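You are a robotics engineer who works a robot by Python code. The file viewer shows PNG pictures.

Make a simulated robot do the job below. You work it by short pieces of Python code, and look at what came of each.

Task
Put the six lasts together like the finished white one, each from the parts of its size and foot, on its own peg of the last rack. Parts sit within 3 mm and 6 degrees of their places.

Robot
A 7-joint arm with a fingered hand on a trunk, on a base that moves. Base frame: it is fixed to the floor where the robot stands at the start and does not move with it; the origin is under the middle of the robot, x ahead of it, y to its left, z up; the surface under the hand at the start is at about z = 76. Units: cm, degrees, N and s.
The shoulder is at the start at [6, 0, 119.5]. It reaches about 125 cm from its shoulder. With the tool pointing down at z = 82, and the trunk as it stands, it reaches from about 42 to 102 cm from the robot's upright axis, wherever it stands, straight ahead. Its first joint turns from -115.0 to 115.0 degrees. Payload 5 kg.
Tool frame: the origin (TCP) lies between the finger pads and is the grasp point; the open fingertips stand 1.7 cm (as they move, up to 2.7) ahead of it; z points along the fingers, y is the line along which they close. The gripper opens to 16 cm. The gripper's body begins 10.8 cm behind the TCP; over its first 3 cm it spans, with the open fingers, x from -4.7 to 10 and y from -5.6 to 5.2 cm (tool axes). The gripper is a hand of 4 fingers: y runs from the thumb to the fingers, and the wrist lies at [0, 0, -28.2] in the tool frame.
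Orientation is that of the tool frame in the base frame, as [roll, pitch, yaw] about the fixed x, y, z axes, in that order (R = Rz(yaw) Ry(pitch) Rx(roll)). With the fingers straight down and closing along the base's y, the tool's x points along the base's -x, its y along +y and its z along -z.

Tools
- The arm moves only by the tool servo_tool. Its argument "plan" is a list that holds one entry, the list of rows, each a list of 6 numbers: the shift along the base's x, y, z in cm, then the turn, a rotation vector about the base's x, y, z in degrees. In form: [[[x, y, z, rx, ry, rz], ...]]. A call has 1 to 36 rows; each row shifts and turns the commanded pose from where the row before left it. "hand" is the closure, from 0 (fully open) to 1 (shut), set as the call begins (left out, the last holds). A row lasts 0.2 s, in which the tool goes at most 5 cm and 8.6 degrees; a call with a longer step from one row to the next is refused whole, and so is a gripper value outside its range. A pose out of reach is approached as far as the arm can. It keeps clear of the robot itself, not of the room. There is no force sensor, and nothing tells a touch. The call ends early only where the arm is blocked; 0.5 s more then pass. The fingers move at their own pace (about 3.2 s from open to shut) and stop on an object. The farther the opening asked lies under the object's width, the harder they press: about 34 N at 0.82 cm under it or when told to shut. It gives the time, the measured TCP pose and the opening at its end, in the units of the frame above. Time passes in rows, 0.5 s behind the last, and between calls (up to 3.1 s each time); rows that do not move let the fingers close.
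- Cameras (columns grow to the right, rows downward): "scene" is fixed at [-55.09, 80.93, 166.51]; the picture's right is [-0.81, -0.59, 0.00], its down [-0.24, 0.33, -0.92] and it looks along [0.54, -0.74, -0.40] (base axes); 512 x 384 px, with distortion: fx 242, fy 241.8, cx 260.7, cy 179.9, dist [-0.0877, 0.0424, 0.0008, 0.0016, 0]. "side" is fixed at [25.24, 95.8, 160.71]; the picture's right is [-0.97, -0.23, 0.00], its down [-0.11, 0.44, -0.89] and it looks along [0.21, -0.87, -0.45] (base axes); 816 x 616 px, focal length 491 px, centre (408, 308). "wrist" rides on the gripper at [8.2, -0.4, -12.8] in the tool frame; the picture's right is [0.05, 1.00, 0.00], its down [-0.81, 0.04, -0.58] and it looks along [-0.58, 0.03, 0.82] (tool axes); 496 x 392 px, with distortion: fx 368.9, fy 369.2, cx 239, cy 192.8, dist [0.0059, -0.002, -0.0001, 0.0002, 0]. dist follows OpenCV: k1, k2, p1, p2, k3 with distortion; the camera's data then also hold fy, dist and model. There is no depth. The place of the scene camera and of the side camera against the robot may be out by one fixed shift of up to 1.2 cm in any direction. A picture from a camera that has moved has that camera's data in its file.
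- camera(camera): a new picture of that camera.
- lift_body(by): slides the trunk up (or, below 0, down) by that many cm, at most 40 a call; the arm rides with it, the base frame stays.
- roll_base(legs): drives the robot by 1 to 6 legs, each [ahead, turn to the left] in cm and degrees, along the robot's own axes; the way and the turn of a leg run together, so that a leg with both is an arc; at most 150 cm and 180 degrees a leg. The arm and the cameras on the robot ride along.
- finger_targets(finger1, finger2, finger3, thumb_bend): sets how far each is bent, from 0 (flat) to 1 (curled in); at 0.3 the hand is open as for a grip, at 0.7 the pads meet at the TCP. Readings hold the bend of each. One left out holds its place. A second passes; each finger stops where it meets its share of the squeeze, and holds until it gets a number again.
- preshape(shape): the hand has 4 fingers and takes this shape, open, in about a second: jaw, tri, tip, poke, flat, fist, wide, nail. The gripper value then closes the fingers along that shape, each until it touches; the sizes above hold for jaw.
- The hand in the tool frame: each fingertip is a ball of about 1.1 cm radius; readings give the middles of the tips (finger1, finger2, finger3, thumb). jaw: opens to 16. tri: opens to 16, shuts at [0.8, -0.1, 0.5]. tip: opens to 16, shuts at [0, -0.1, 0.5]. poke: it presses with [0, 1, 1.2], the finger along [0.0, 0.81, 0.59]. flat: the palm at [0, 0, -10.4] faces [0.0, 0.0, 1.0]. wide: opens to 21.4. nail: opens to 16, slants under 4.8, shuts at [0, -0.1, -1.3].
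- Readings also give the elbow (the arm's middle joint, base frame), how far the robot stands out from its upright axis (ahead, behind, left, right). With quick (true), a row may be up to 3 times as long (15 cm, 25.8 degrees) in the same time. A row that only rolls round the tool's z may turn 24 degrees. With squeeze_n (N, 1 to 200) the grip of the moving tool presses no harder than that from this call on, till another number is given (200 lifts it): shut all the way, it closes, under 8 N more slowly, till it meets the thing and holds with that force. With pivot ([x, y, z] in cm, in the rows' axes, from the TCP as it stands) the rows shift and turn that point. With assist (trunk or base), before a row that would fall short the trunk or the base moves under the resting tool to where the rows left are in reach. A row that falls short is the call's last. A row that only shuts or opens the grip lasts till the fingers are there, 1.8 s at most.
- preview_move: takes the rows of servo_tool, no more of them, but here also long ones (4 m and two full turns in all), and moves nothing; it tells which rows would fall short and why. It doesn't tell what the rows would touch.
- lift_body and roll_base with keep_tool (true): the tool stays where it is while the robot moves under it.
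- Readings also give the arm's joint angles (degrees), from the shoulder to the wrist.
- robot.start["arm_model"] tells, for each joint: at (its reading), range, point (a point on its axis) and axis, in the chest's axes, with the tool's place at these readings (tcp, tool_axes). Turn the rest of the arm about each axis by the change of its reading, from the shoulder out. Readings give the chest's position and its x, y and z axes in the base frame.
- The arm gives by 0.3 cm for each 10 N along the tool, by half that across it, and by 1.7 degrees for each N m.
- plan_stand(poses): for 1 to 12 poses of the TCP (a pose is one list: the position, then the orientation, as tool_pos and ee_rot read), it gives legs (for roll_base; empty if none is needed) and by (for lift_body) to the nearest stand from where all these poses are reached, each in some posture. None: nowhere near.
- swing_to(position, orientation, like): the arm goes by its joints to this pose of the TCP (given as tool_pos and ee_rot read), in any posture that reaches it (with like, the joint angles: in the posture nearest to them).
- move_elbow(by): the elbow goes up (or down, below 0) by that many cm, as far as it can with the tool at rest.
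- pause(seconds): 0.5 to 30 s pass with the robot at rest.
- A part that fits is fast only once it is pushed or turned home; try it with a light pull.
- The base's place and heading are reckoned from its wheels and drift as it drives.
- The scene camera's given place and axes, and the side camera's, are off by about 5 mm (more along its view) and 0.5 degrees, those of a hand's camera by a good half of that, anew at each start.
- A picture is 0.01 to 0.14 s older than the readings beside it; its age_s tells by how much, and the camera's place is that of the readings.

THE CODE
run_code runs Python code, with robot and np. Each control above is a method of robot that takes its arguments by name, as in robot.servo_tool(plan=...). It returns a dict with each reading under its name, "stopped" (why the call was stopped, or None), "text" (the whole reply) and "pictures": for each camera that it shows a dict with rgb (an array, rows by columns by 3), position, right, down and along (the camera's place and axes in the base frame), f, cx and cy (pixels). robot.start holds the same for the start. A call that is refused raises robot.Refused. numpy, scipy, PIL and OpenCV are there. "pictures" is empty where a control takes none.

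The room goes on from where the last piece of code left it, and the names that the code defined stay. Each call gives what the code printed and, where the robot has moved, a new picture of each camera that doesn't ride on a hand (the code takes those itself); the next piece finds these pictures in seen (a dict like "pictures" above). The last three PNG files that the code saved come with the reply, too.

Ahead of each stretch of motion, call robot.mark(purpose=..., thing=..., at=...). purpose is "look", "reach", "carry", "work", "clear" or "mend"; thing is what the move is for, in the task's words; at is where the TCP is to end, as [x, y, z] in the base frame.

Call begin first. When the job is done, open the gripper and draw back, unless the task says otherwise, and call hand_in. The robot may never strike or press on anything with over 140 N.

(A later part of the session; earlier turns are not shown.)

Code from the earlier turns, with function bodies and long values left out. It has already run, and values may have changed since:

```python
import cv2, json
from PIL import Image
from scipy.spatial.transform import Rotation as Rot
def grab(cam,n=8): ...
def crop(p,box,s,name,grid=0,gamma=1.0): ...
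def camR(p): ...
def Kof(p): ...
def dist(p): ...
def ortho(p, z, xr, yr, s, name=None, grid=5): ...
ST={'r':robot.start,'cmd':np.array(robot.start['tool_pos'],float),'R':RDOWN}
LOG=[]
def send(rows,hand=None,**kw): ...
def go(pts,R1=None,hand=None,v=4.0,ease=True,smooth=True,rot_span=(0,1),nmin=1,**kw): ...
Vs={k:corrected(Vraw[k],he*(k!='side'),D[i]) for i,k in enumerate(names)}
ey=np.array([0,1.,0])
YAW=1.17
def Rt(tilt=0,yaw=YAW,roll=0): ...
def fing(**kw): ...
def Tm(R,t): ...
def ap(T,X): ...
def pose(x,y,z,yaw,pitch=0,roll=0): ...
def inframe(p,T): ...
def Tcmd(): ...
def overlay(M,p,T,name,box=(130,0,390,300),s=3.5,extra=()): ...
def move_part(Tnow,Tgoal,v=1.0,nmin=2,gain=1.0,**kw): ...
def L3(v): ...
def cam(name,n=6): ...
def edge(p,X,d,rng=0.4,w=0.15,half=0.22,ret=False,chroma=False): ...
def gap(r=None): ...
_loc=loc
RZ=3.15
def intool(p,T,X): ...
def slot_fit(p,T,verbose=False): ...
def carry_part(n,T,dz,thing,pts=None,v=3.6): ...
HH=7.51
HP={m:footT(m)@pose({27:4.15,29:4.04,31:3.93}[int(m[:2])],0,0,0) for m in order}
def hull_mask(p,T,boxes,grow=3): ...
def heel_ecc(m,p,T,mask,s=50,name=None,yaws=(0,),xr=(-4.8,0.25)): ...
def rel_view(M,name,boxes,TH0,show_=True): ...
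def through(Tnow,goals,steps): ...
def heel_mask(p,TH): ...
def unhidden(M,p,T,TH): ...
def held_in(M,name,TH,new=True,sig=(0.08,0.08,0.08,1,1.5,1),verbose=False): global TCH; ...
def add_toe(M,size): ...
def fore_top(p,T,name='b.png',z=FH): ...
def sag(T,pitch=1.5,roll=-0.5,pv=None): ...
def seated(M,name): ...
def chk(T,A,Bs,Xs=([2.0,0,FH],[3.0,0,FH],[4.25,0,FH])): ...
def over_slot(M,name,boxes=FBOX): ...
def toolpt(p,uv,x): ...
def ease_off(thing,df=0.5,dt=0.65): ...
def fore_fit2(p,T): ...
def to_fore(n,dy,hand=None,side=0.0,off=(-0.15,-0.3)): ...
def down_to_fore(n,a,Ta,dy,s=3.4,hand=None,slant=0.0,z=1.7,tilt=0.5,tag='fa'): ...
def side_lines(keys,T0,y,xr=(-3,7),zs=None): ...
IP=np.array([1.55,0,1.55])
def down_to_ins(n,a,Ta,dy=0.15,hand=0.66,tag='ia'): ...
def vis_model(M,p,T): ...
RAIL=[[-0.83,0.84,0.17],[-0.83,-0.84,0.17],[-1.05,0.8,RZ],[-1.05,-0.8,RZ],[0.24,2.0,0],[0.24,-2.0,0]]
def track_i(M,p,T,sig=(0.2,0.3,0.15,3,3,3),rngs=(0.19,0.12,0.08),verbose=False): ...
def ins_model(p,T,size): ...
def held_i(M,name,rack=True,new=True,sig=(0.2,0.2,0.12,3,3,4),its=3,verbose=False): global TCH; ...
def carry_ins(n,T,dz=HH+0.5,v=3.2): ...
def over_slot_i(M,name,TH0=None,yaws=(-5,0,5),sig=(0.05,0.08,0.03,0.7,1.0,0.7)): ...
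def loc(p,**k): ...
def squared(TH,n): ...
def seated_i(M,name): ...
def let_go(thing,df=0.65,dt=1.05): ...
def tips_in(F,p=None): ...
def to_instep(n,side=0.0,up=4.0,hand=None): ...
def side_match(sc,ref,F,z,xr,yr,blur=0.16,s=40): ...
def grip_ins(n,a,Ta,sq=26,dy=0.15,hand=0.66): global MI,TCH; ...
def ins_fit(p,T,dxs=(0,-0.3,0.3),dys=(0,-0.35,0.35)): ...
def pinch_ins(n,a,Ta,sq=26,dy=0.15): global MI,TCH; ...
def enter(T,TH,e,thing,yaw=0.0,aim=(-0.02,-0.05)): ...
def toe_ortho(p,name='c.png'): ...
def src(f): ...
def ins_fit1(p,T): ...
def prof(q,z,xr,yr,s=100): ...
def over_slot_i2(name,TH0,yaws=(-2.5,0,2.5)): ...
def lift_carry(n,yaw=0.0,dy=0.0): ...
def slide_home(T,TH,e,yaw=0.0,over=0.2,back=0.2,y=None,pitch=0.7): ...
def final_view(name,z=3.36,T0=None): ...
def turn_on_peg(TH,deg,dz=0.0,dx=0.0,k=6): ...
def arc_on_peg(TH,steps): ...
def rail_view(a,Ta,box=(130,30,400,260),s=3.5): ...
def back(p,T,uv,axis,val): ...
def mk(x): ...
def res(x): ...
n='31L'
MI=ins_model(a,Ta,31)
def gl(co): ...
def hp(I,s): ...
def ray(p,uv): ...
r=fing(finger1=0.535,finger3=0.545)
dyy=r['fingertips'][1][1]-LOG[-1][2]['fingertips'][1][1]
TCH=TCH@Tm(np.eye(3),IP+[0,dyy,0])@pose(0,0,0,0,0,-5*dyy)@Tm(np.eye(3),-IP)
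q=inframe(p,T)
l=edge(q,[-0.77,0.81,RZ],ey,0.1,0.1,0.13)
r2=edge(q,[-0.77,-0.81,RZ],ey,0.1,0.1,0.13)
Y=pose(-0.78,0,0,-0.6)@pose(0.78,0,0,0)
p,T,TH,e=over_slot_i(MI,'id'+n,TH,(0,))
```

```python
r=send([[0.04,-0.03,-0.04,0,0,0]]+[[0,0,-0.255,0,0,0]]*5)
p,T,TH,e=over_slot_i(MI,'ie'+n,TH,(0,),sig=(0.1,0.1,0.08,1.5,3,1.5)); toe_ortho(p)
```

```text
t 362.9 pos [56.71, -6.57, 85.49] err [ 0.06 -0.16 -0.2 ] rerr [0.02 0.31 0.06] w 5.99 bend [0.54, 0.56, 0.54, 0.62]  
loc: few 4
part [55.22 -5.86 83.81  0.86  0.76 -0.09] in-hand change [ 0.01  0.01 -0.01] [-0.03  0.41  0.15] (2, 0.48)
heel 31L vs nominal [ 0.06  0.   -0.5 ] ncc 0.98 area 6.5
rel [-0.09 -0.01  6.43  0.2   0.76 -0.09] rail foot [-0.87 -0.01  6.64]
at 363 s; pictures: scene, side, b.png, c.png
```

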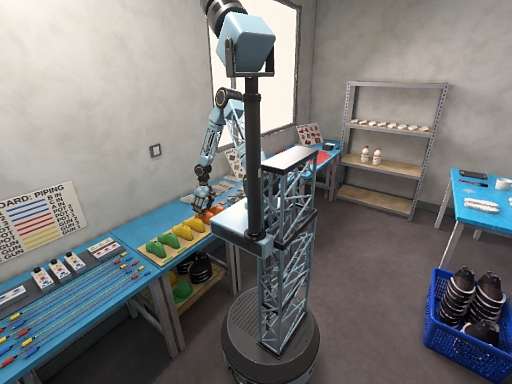

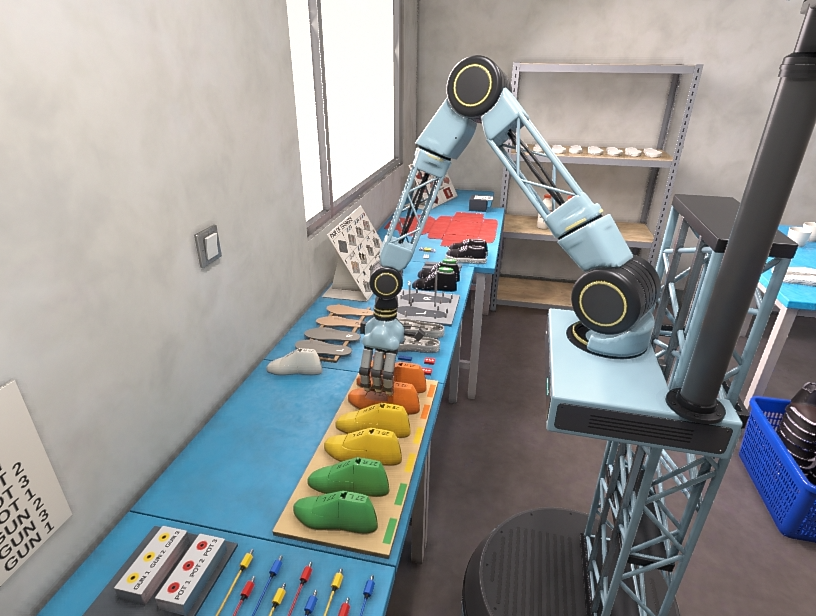

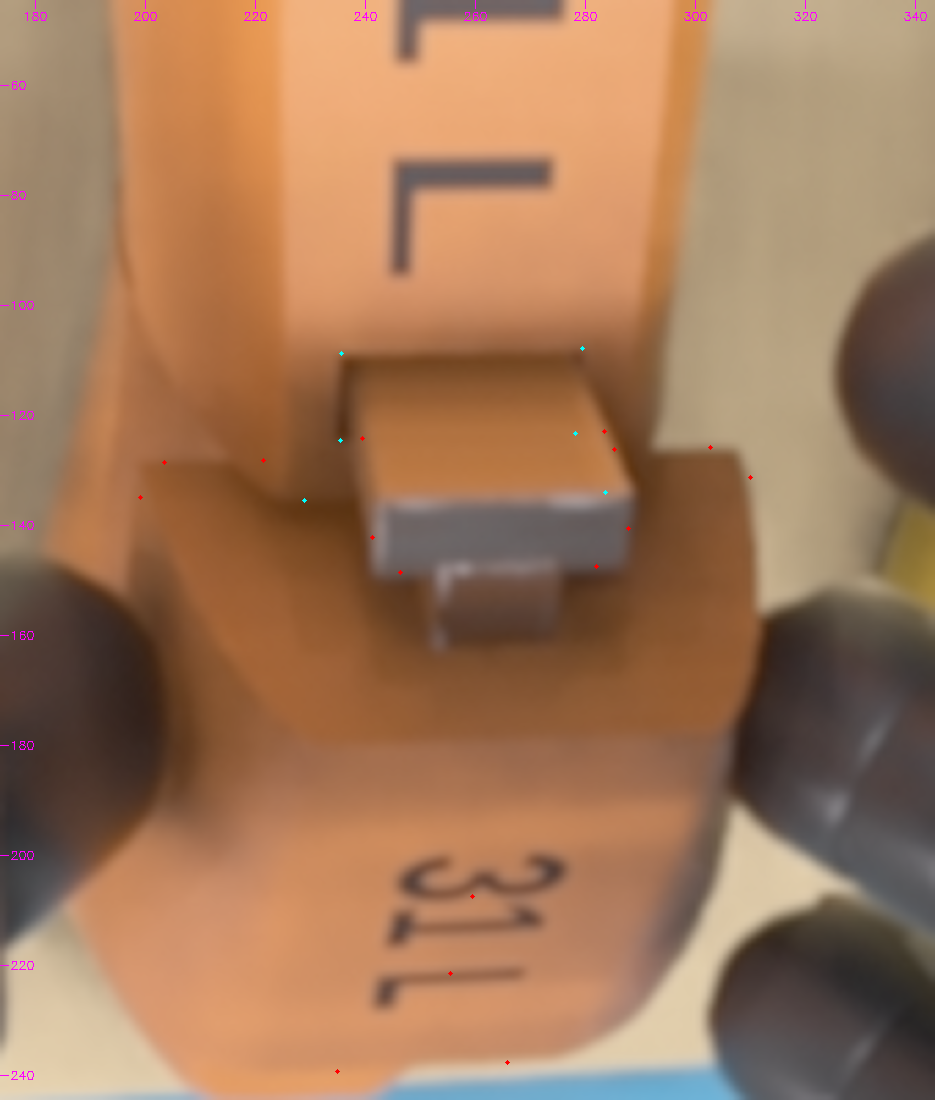

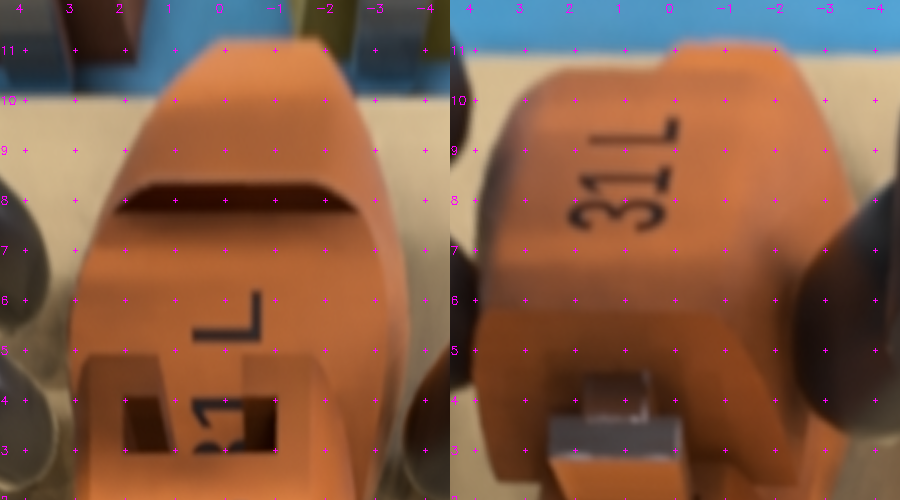

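```python
slide_home(T,TH,e,yaw=-0.9,over=0.3,back=0.18,y=-0.06)
p,TH=final_view('if'+n); toe_ortho(p)
```

```text
t 364.9 pos [56.64, -6.51, 82.48] err [ 0.2  -0.01  0.15] rerr [-0.01 -0.19  0.15] w 5.99 bend [0.54, 0.56, 0.54, 0.62]  
loc 6 [-0.02  0.   -0.02 -0.    0.03  0.  ] rms px 0.02
heel 31L vs nominal [ 0.04 -0.12 -1.32] ncc 0.97 area 7.6
part by hand [-0.17 -0.    3.43  0.12 -0.06  0.01]
at 365 s; pictures: scene, side, b.png, c.png
```

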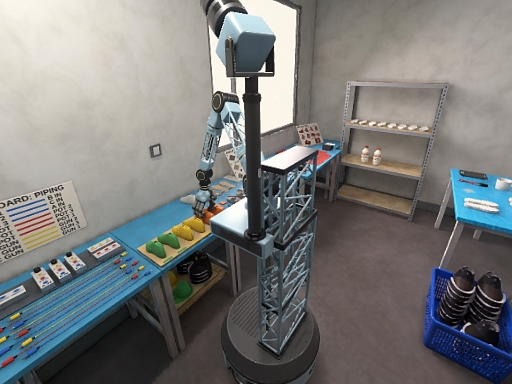

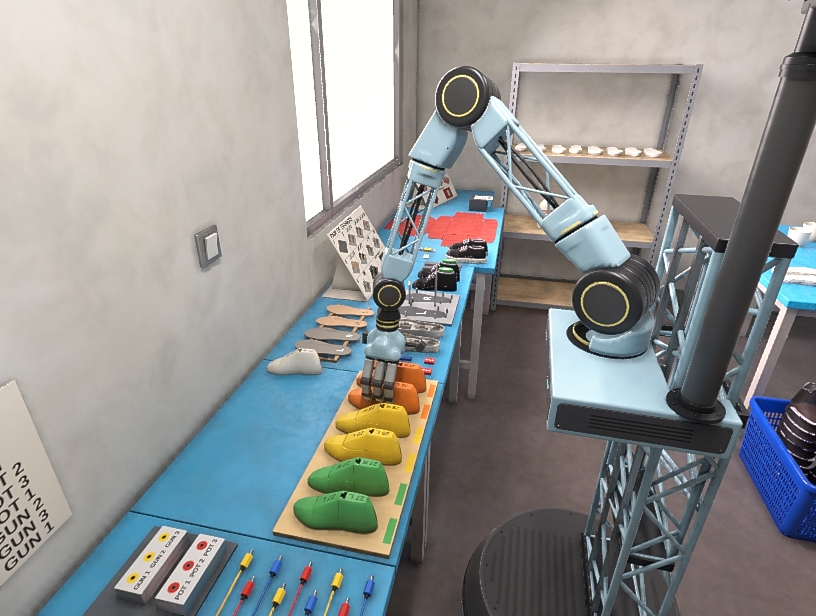

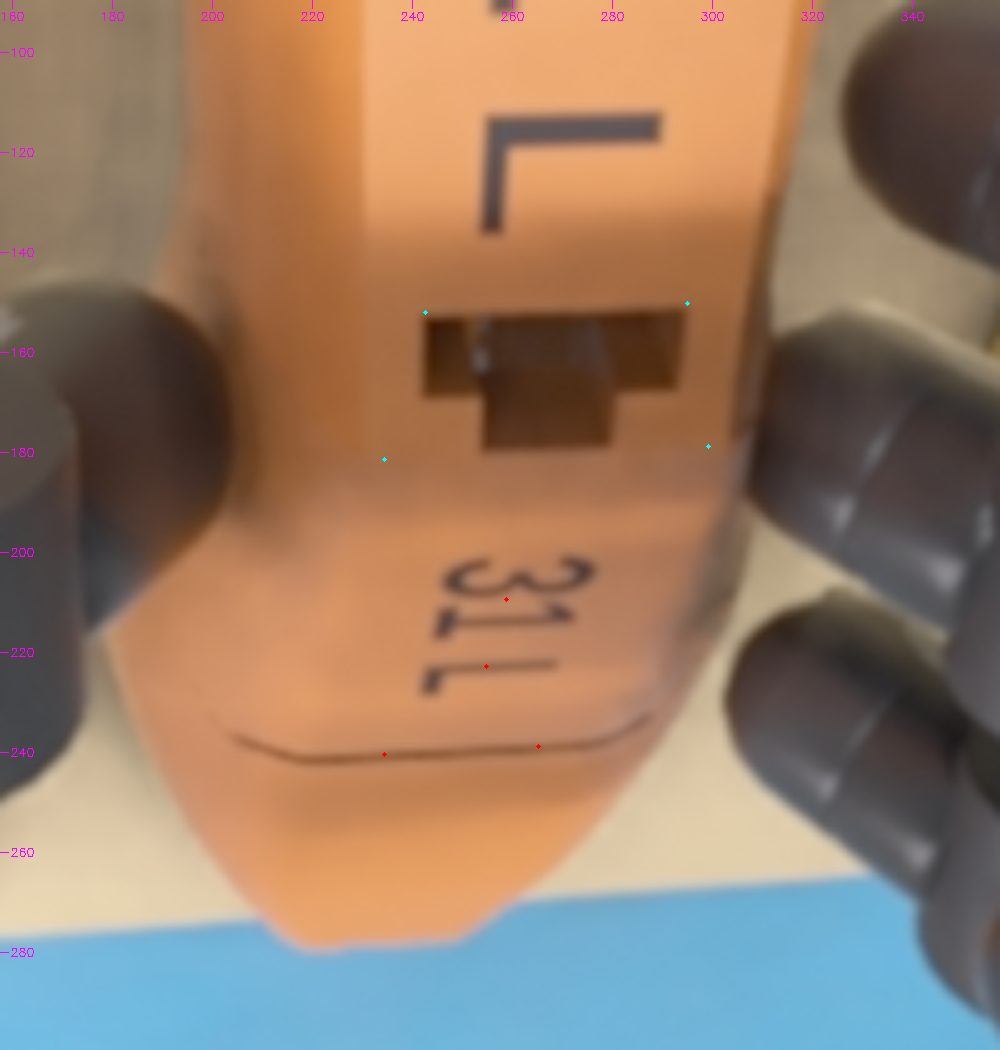

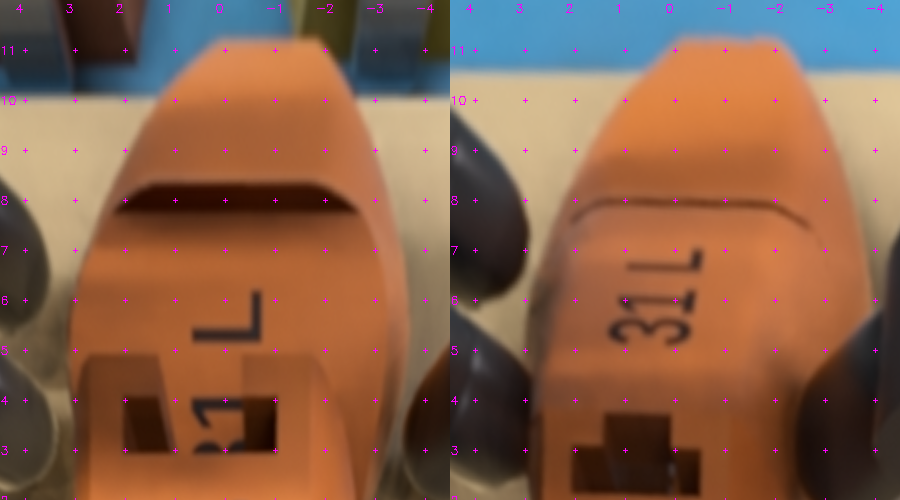

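```python
def arc_on_peg(TH,steps,purpose='work'):
    C=TH@pose(-4.15,0,0,0); rows=[]; Tc=Tcmd(); T0=Tc.copy()
    for (deg,dx,dz) in steps:
        G=C@pose(dx,0,dz,deg)@np.linalg.inv(C)@T0
        rows.append(list(np.r_[G[:3,3]-Tc[:3,3],(Rot.from_matrix(G[:3,:3])*Rot.from_matrix(Tc[:3,:3]).inv()).as_rotvec(degrees=True)])); Tc=G
    robot.mark(purpose=purpose,thing='last '+n[:2]+' '+n[2],at=L3(Tc[:3,3]))
    return send(rows)
arc_on_peg(TH,[(0.6,0.05,0.14),(1.9,0.07,0.2),(3.1,0.07,0.2),(3.1,0.05,0.2),(2.2,0.02,0.2),(1.3,0.02,0.18)])
p,TH=final_view('ig'+n); toe_ortho(p)
```

```text
t 366.4 pos [56.6, -6.43, 82.5] err [ 0.13 -0.05 -0.01] rerr [0.11 0.11 0.16] w 5.96 bend [0.54, 0.56, 0.54, 0.62]  
loc 6 [ 0.03 -0.    0.03 -0.05 -0.05  0.04] rms px 0.11
heel 31L vs nominal [0.09 0.17 0.03] ncc 0.97 area 7.6
part by hand [-0.24 -0.03  3.53  0.07  0.18  0.18]
at 366 s; pictures: scene, side, b.png, c.png
```

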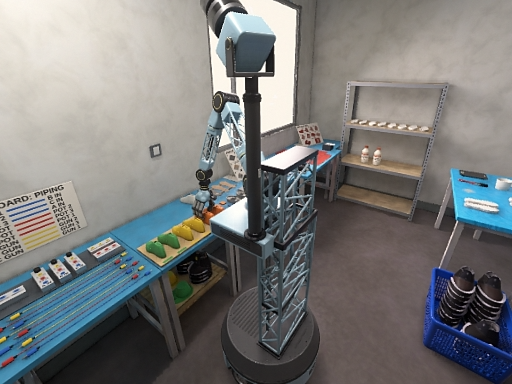

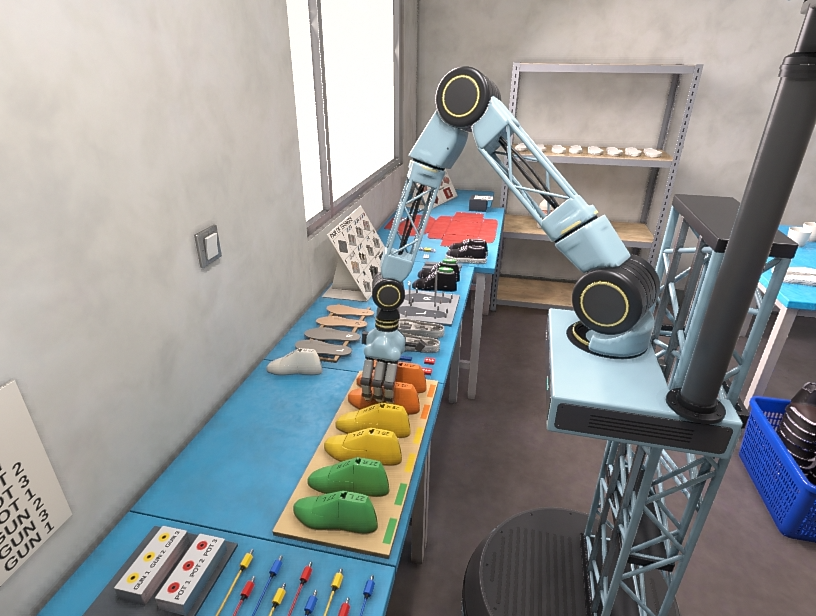

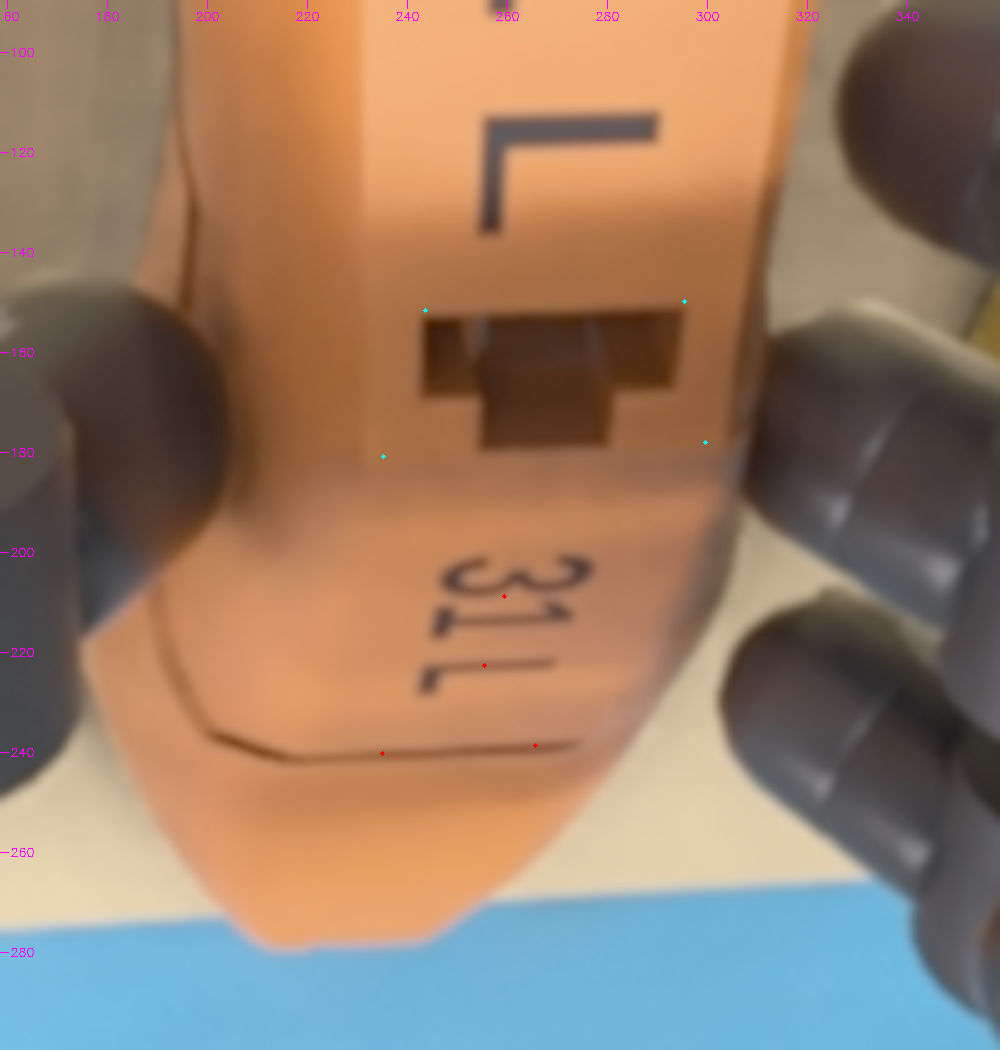

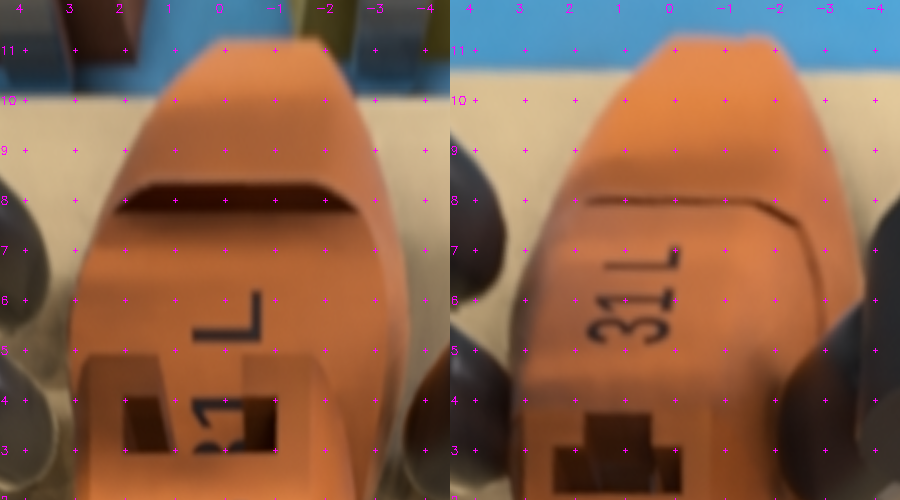

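```python
ims=[]
for nm in ('if31L','ig31L'):
    ims.append(ortho(inframe(Vs[nm],HP[n]),0,(-7,13),(-8,8),32,None,grid=2))
Image.fromarray(np.hstack(ims)).save('a.png')
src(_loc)
```

```text
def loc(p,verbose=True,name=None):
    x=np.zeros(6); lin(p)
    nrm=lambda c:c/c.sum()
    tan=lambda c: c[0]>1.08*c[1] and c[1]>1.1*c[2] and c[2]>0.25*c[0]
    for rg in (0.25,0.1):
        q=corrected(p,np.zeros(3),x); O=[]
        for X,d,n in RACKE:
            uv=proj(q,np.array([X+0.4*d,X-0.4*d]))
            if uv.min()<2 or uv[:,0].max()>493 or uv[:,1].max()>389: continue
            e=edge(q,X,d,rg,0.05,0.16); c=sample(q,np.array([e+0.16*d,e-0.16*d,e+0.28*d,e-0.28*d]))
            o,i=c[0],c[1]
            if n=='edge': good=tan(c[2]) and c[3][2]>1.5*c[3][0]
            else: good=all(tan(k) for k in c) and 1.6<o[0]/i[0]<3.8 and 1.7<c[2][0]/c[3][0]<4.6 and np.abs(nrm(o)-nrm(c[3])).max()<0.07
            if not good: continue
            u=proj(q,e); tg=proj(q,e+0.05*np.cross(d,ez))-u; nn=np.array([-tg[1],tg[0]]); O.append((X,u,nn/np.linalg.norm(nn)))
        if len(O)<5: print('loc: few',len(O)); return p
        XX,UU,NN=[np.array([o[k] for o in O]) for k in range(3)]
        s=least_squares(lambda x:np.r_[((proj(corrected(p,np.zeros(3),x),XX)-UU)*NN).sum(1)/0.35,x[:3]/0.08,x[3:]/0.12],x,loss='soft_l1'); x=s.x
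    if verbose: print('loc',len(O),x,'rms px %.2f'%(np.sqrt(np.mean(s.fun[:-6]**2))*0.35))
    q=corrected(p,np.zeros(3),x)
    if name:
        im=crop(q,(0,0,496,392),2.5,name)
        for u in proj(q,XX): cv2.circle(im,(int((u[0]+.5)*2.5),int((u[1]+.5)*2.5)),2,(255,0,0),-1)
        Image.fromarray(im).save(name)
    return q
at 366 s; pictures: a.png
```

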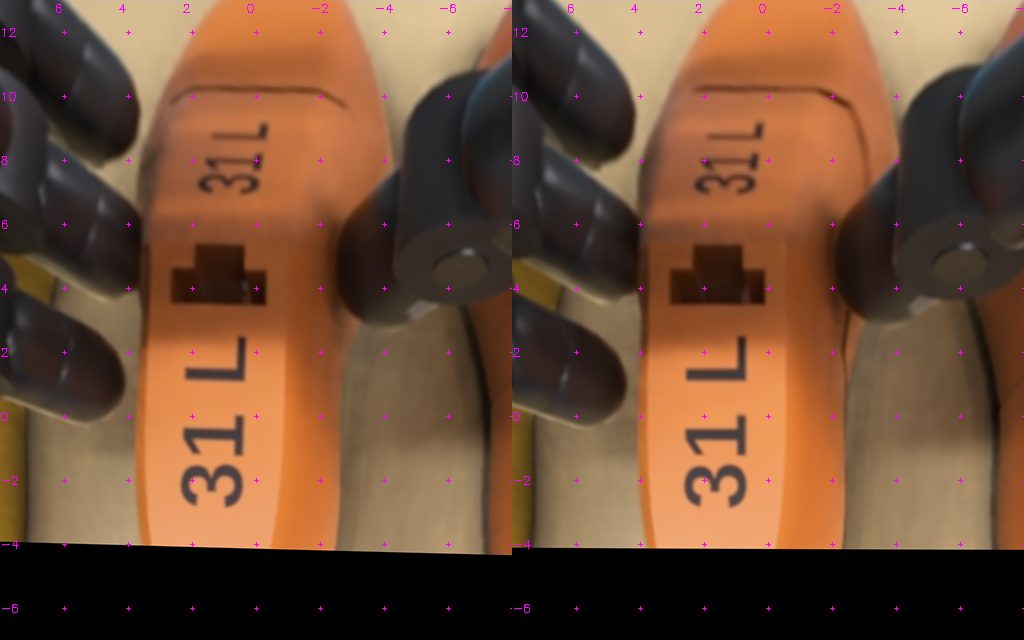

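```python
def arc_on_peg(TH,steps,purpose='work'):
    C=TH@pose(-4.15,0,0,0); rows=[]; Tc=Tcmd(); T0=Tc.copy()
    for (deg,dx,dy,dz) in steps:
        G=C@pose(dx,dy,dz,deg)@np.linalg.inv(C)@T0
        rows.append(list(np.r_[G[:3,3]-Tc[:3,3],(Rot.from_matrix(G[:3,:3])*Rot.from_matrix(Tc[:3,:3]).inv()).as_rotvec(degrees=True)])); Tc=G
    robot.mark(purpose=purpose,thing='last '+n[:2]+' '+n[2],at=L3(Tc[:3,3]))
    return send(rows)
arc_on_peg(TH,[(1.2,0,0,0.03),(2.6,0,0,0.04),(3.3,0,0,0.04),(3.3,0,0,0.04),(2.0,-0.02,-0.03,0.04),(0.6,-0.04,-0.08,0.03),(0.0,-0.04,-0.1,0.0)],'mend')
p,TH=final_view('ih'+n); toe_ortho(p)
```

```text
t 368.0 pos [56.78, -6.45, 82.59] err [0.35 0.03 0.08] rerr [-0.01 -0.39  0.45] w 5.94 bend [0.54, 0.56, 0.54, 0.62]  
loc 6 [ 0.   -0.    0.    0.01 -0.   -0.01] rms px 0.07
heel 31L vs nominal [0.11 0.16 1.73] ncc 0.97 area 7.6
part by hand [-0.13 -0.16  3.44 -1.59 -0.27 -0.01]
at 368 s; pictures: scene, side, b.png, c.png
```

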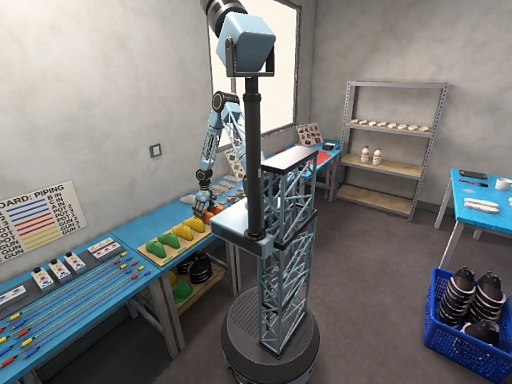

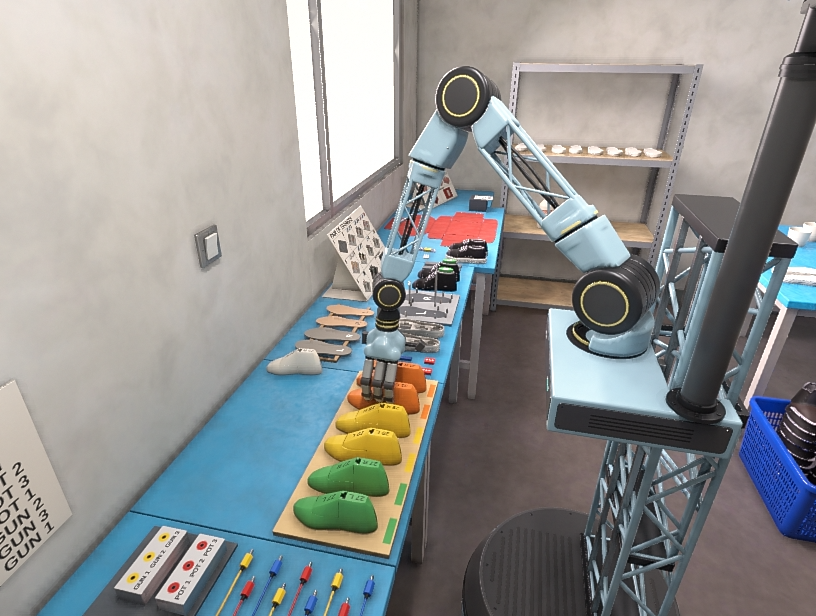

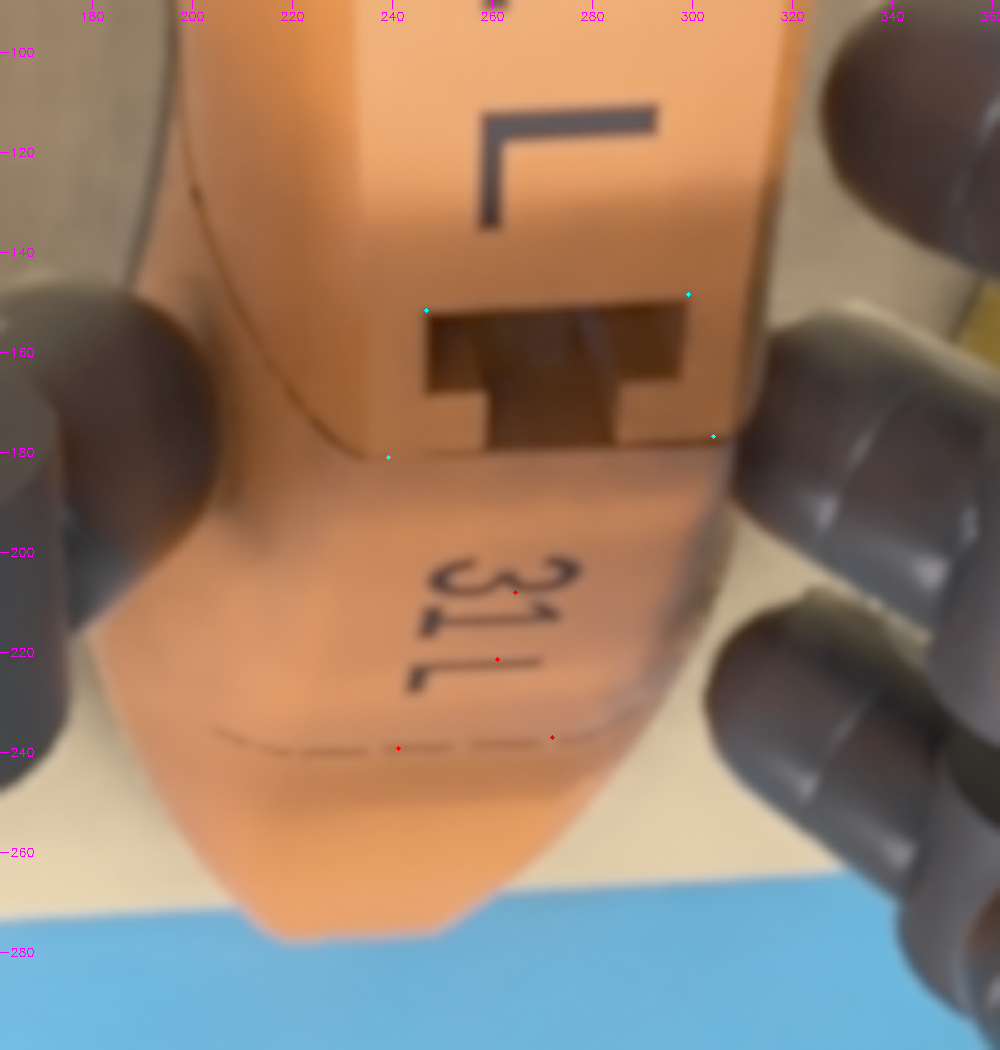

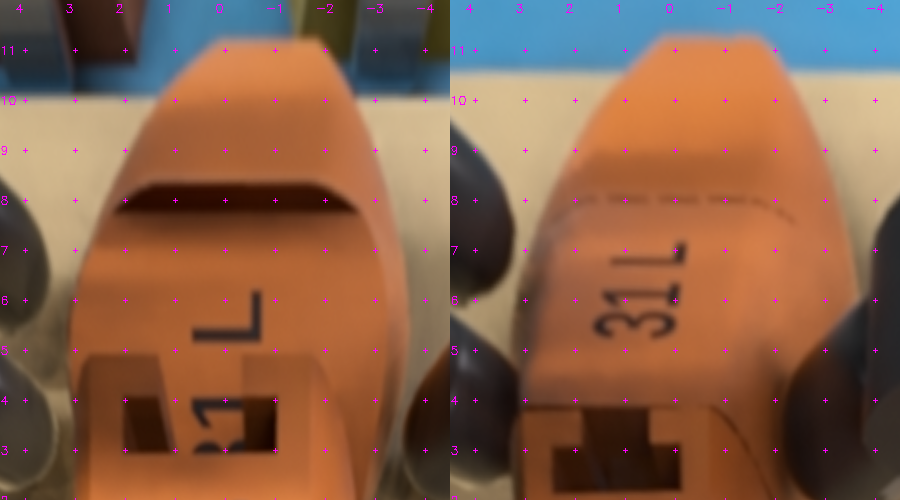

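```python
robot.mark(purpose='work',thing='instep 31 L',at=L3(ST['cmd']+[-0.14,-0.02,-0.05]))
r=send([[-0.1,-0.05,0,0,0,0],[-0.1,-0.04,-0.03,0,0,0],[0,0,-0.02,0,0,0],[0.06,0.07,0,0,0,0]])
p,TH=final_view('ii'+n); toe_ortho(p)
```

```text
t 368.9 pos [56.64, -6.62, 82.5] err [ 0.35 -0.12  0.04] rerr [ 0.09 -0.39  0.26] w 5.94 bend [0.54, 0.56, 0.54, 0.62]  
loc 6 [ 0.02 -0.    0.02  0.02 -0.03 -0.01] rms px 0.07
heel 31L vs nominal [-0.    0.14  0.  ] ncc 0.96 area 7.6
part by hand [-0.21 -0.14  3.46  0.07 -0.46 -0.01]
at 369 s; pictures: scene, side, b.png, c.png
```

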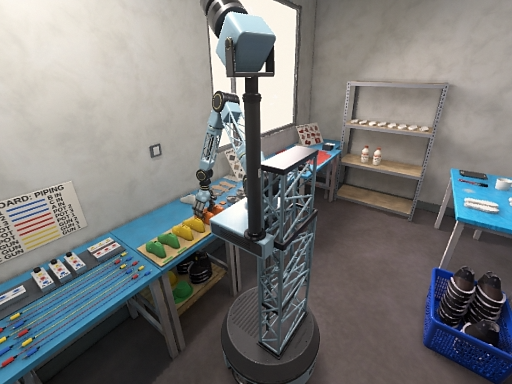

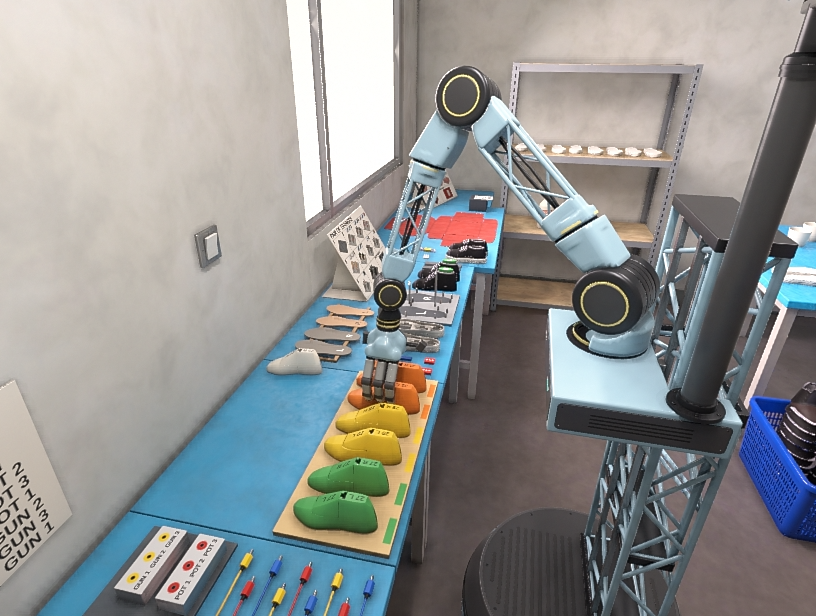

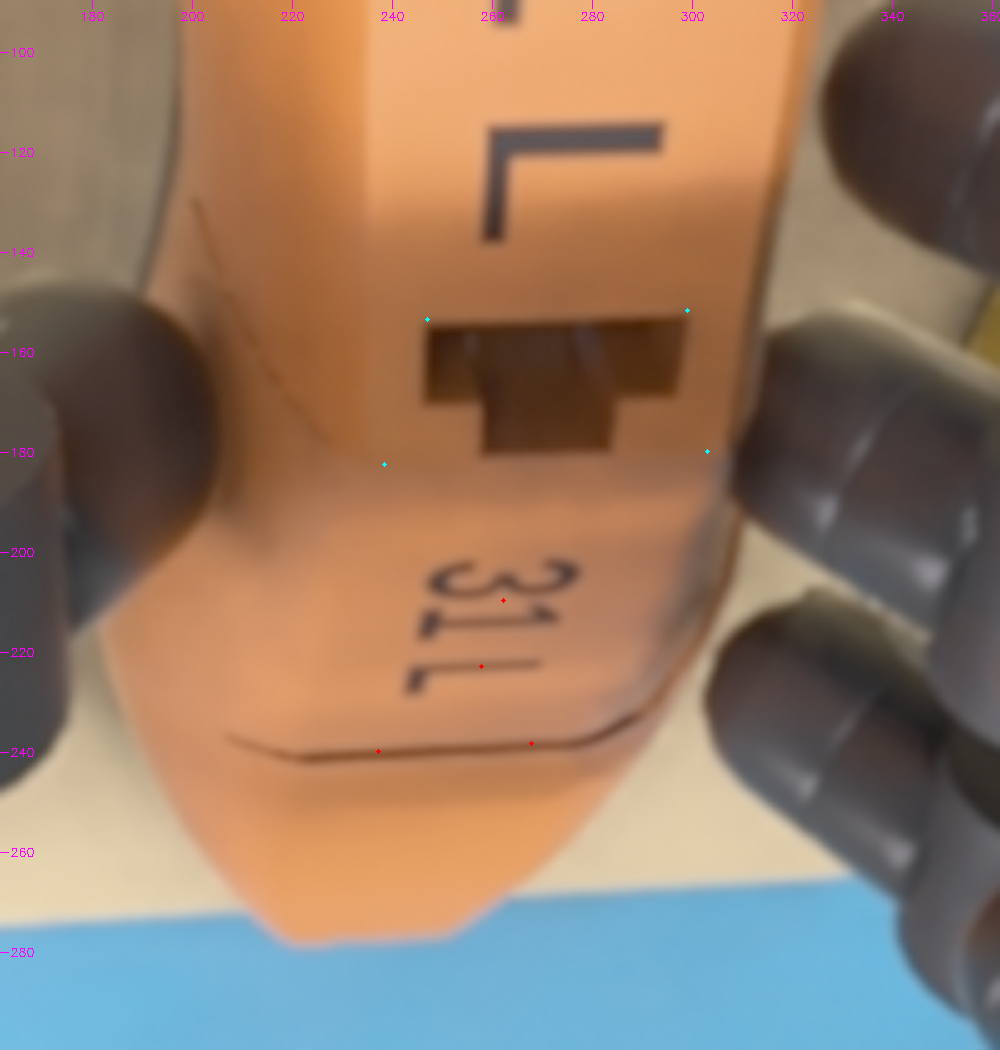

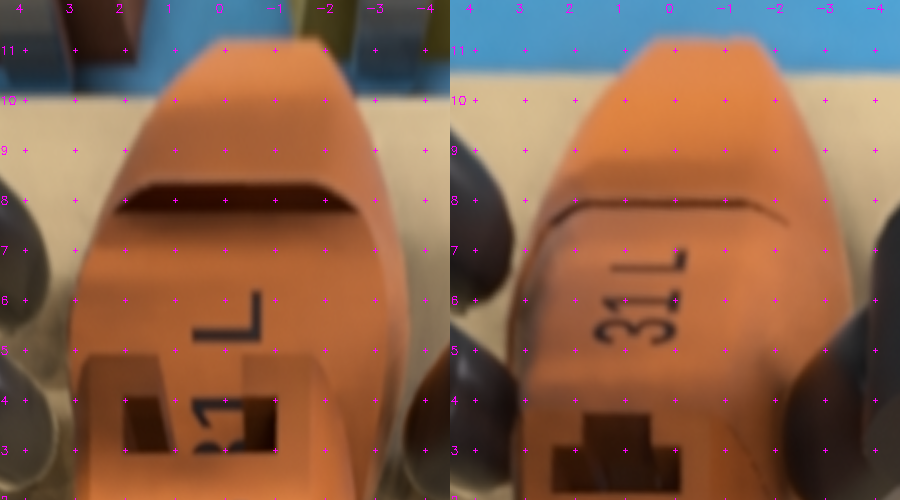

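```python
let_go('instep 31 L',0.7,1.1)
p,TH=final_view('relI'+n); toe_ortho(p); print(tips_in(TH,p))
```

```text
t 370.0 pos [56.53, -6.54, 82.36] rot [175.2, 1.6, 178.8] w 7.02 bend [0.54, 0.53, 0.54, 0.57] tips [[2.97, 4.26, 0.64], [-0.05, 4.49, 0.66], [-3.03, 4.24, 0.62], [0.04, -3.73, 0.38]] 
loc 6 [-0.02 -0.   -0.03  0.    0.04 -0.  ] rms px 0.10
heel 31L vs nominal [ 0.01  0.03 -0.08] ncc 0.96 area 7.6
part by hand [-0.35 -0.13  3.32  0.15 -0.21 -0.1 ]
[[-1.59  3.65  4.59]
 [ 1.44  3.76  4.68]
 [ 4.4   3.39  4.78]
 [ 1.03 -4.44  4.25]]
at 370 s; pictures: scene, side, b.png, c.png
```

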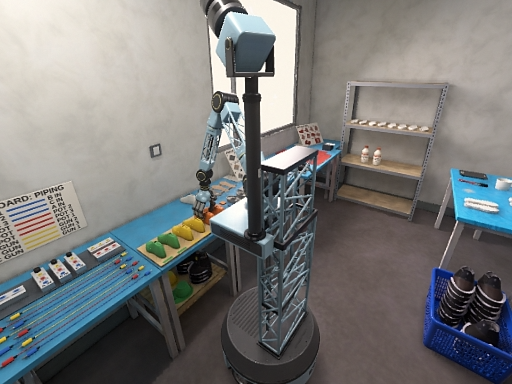

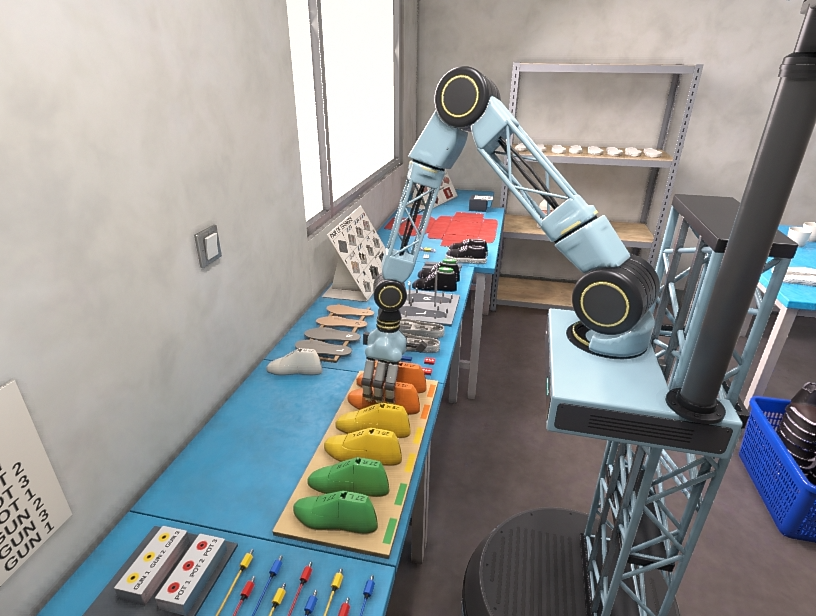

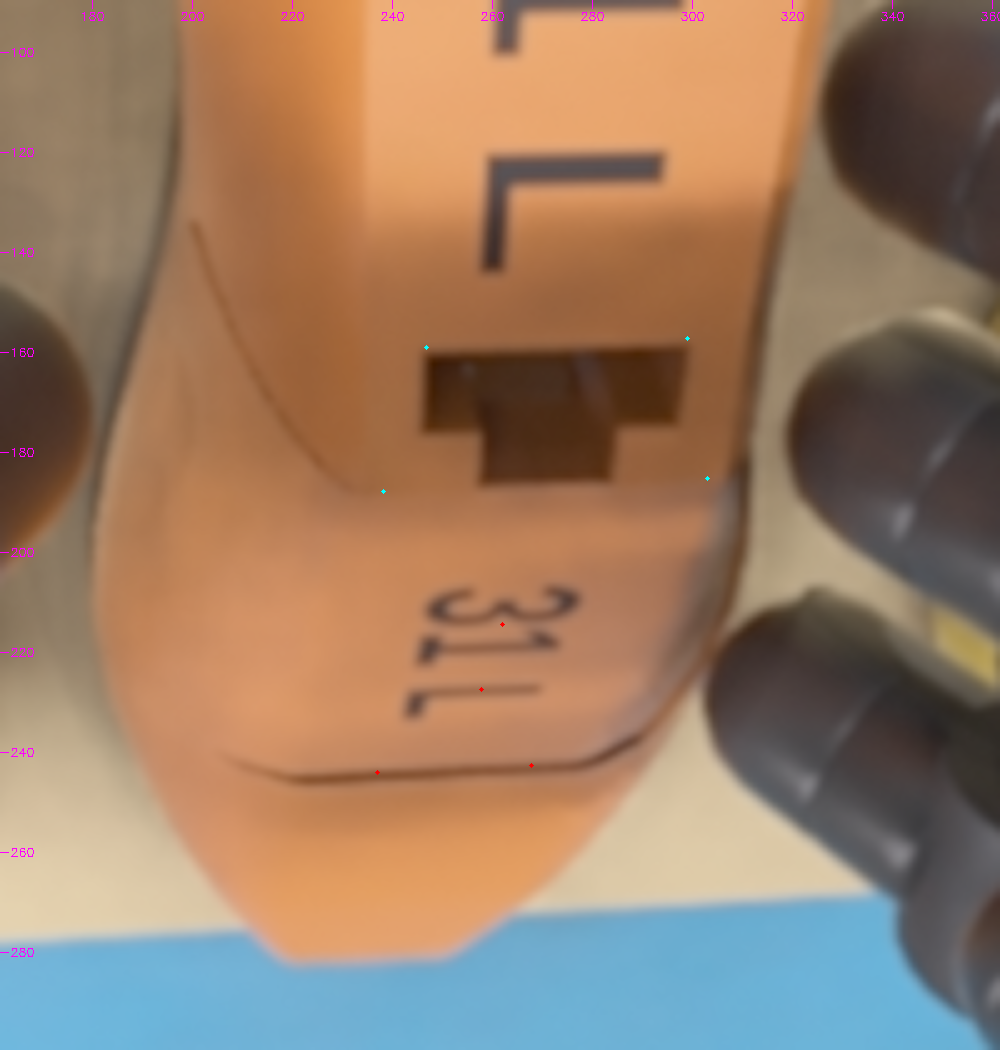

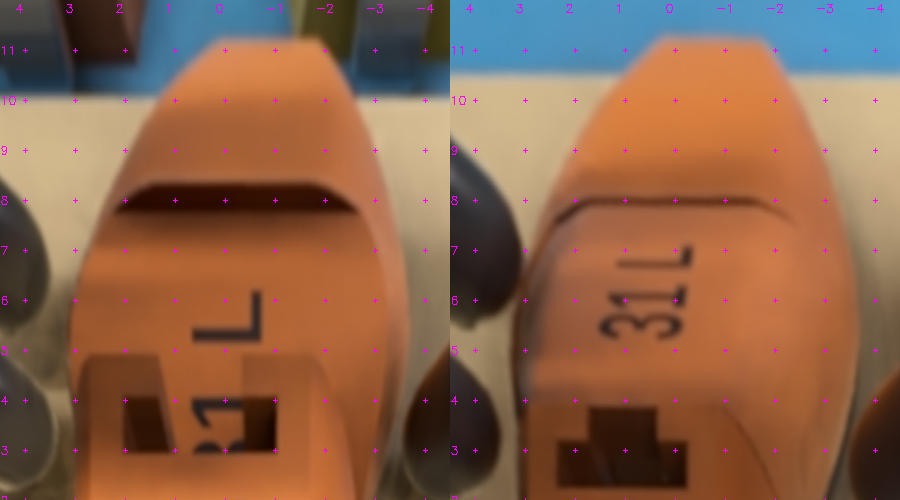

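```python
c=ST['cmd'].copy(); g=np.array([50.5,8.3,108.0]); Rg=Rt(0.0,YAW)
print(robot.preview_move(plan=[[[0,0.25,6,0,0,0],[*(g-c-[0,0.25,6]),*(Rg*ST['R'].inv()).as_rotvec(degrees=True)]]])['text'])
robot.mark(purpose='clear',thing='lasts',at=L3(g))
go([c+[0.03,0.25,0.8],c+[0.1,0.35,6.0]],ST['R'],v=3.0)
c=ST['cmd'].copy()
r=go([c+[-0.3,0.8,4.0],g],Rg,hand=0.0,v=3.0,rot_span=(0.15,0.9),squeeze_n=200); print(r['fingertips'],r['joint angles'])
pf=cam('final',12)
crop(pf,(0,0,496,260),2.6,'a.png',50,0.85)
s=grab('side',24); crop(s,(255,335,445,565),4.6,'c.png',20,0.85);
```

```text
every row is in reach
fingertips at the last pose, as now bent (base frame): [[47.6, 12.4, 107.3], [50.6, 12.8, 107.3], [53.6, 12.6, 107.3], [50.8, 4.6, 107.5]]
t 371.3 pos [56.5, -6.05, 88.42] err [ 0.11  0.1  -0.04] rerr [ 0.1  -0.19  0.16] w 6.97 bend [0.54, 0.53, 0.54, 0.58]  
t 374.1 pos [50.64, 8.43, 107.82] err [ 0.14  0.13 -0.18] rerr [0.3  0.11 0.23] w 15.98 bend [0.3, 0.3, 0.3, 0.28]  
[[2.98, 9.03, 0.51], [0.04, 9.14, 0.68], [-3.07, 9.18, 0.69], [-0.02, -9.22, 0.43]] [27.3, 11.7, 41.3, 130.3, -11.3, 41.3, -69.5]
at 374 s; pictures: scene, side, a.png, c.png
```

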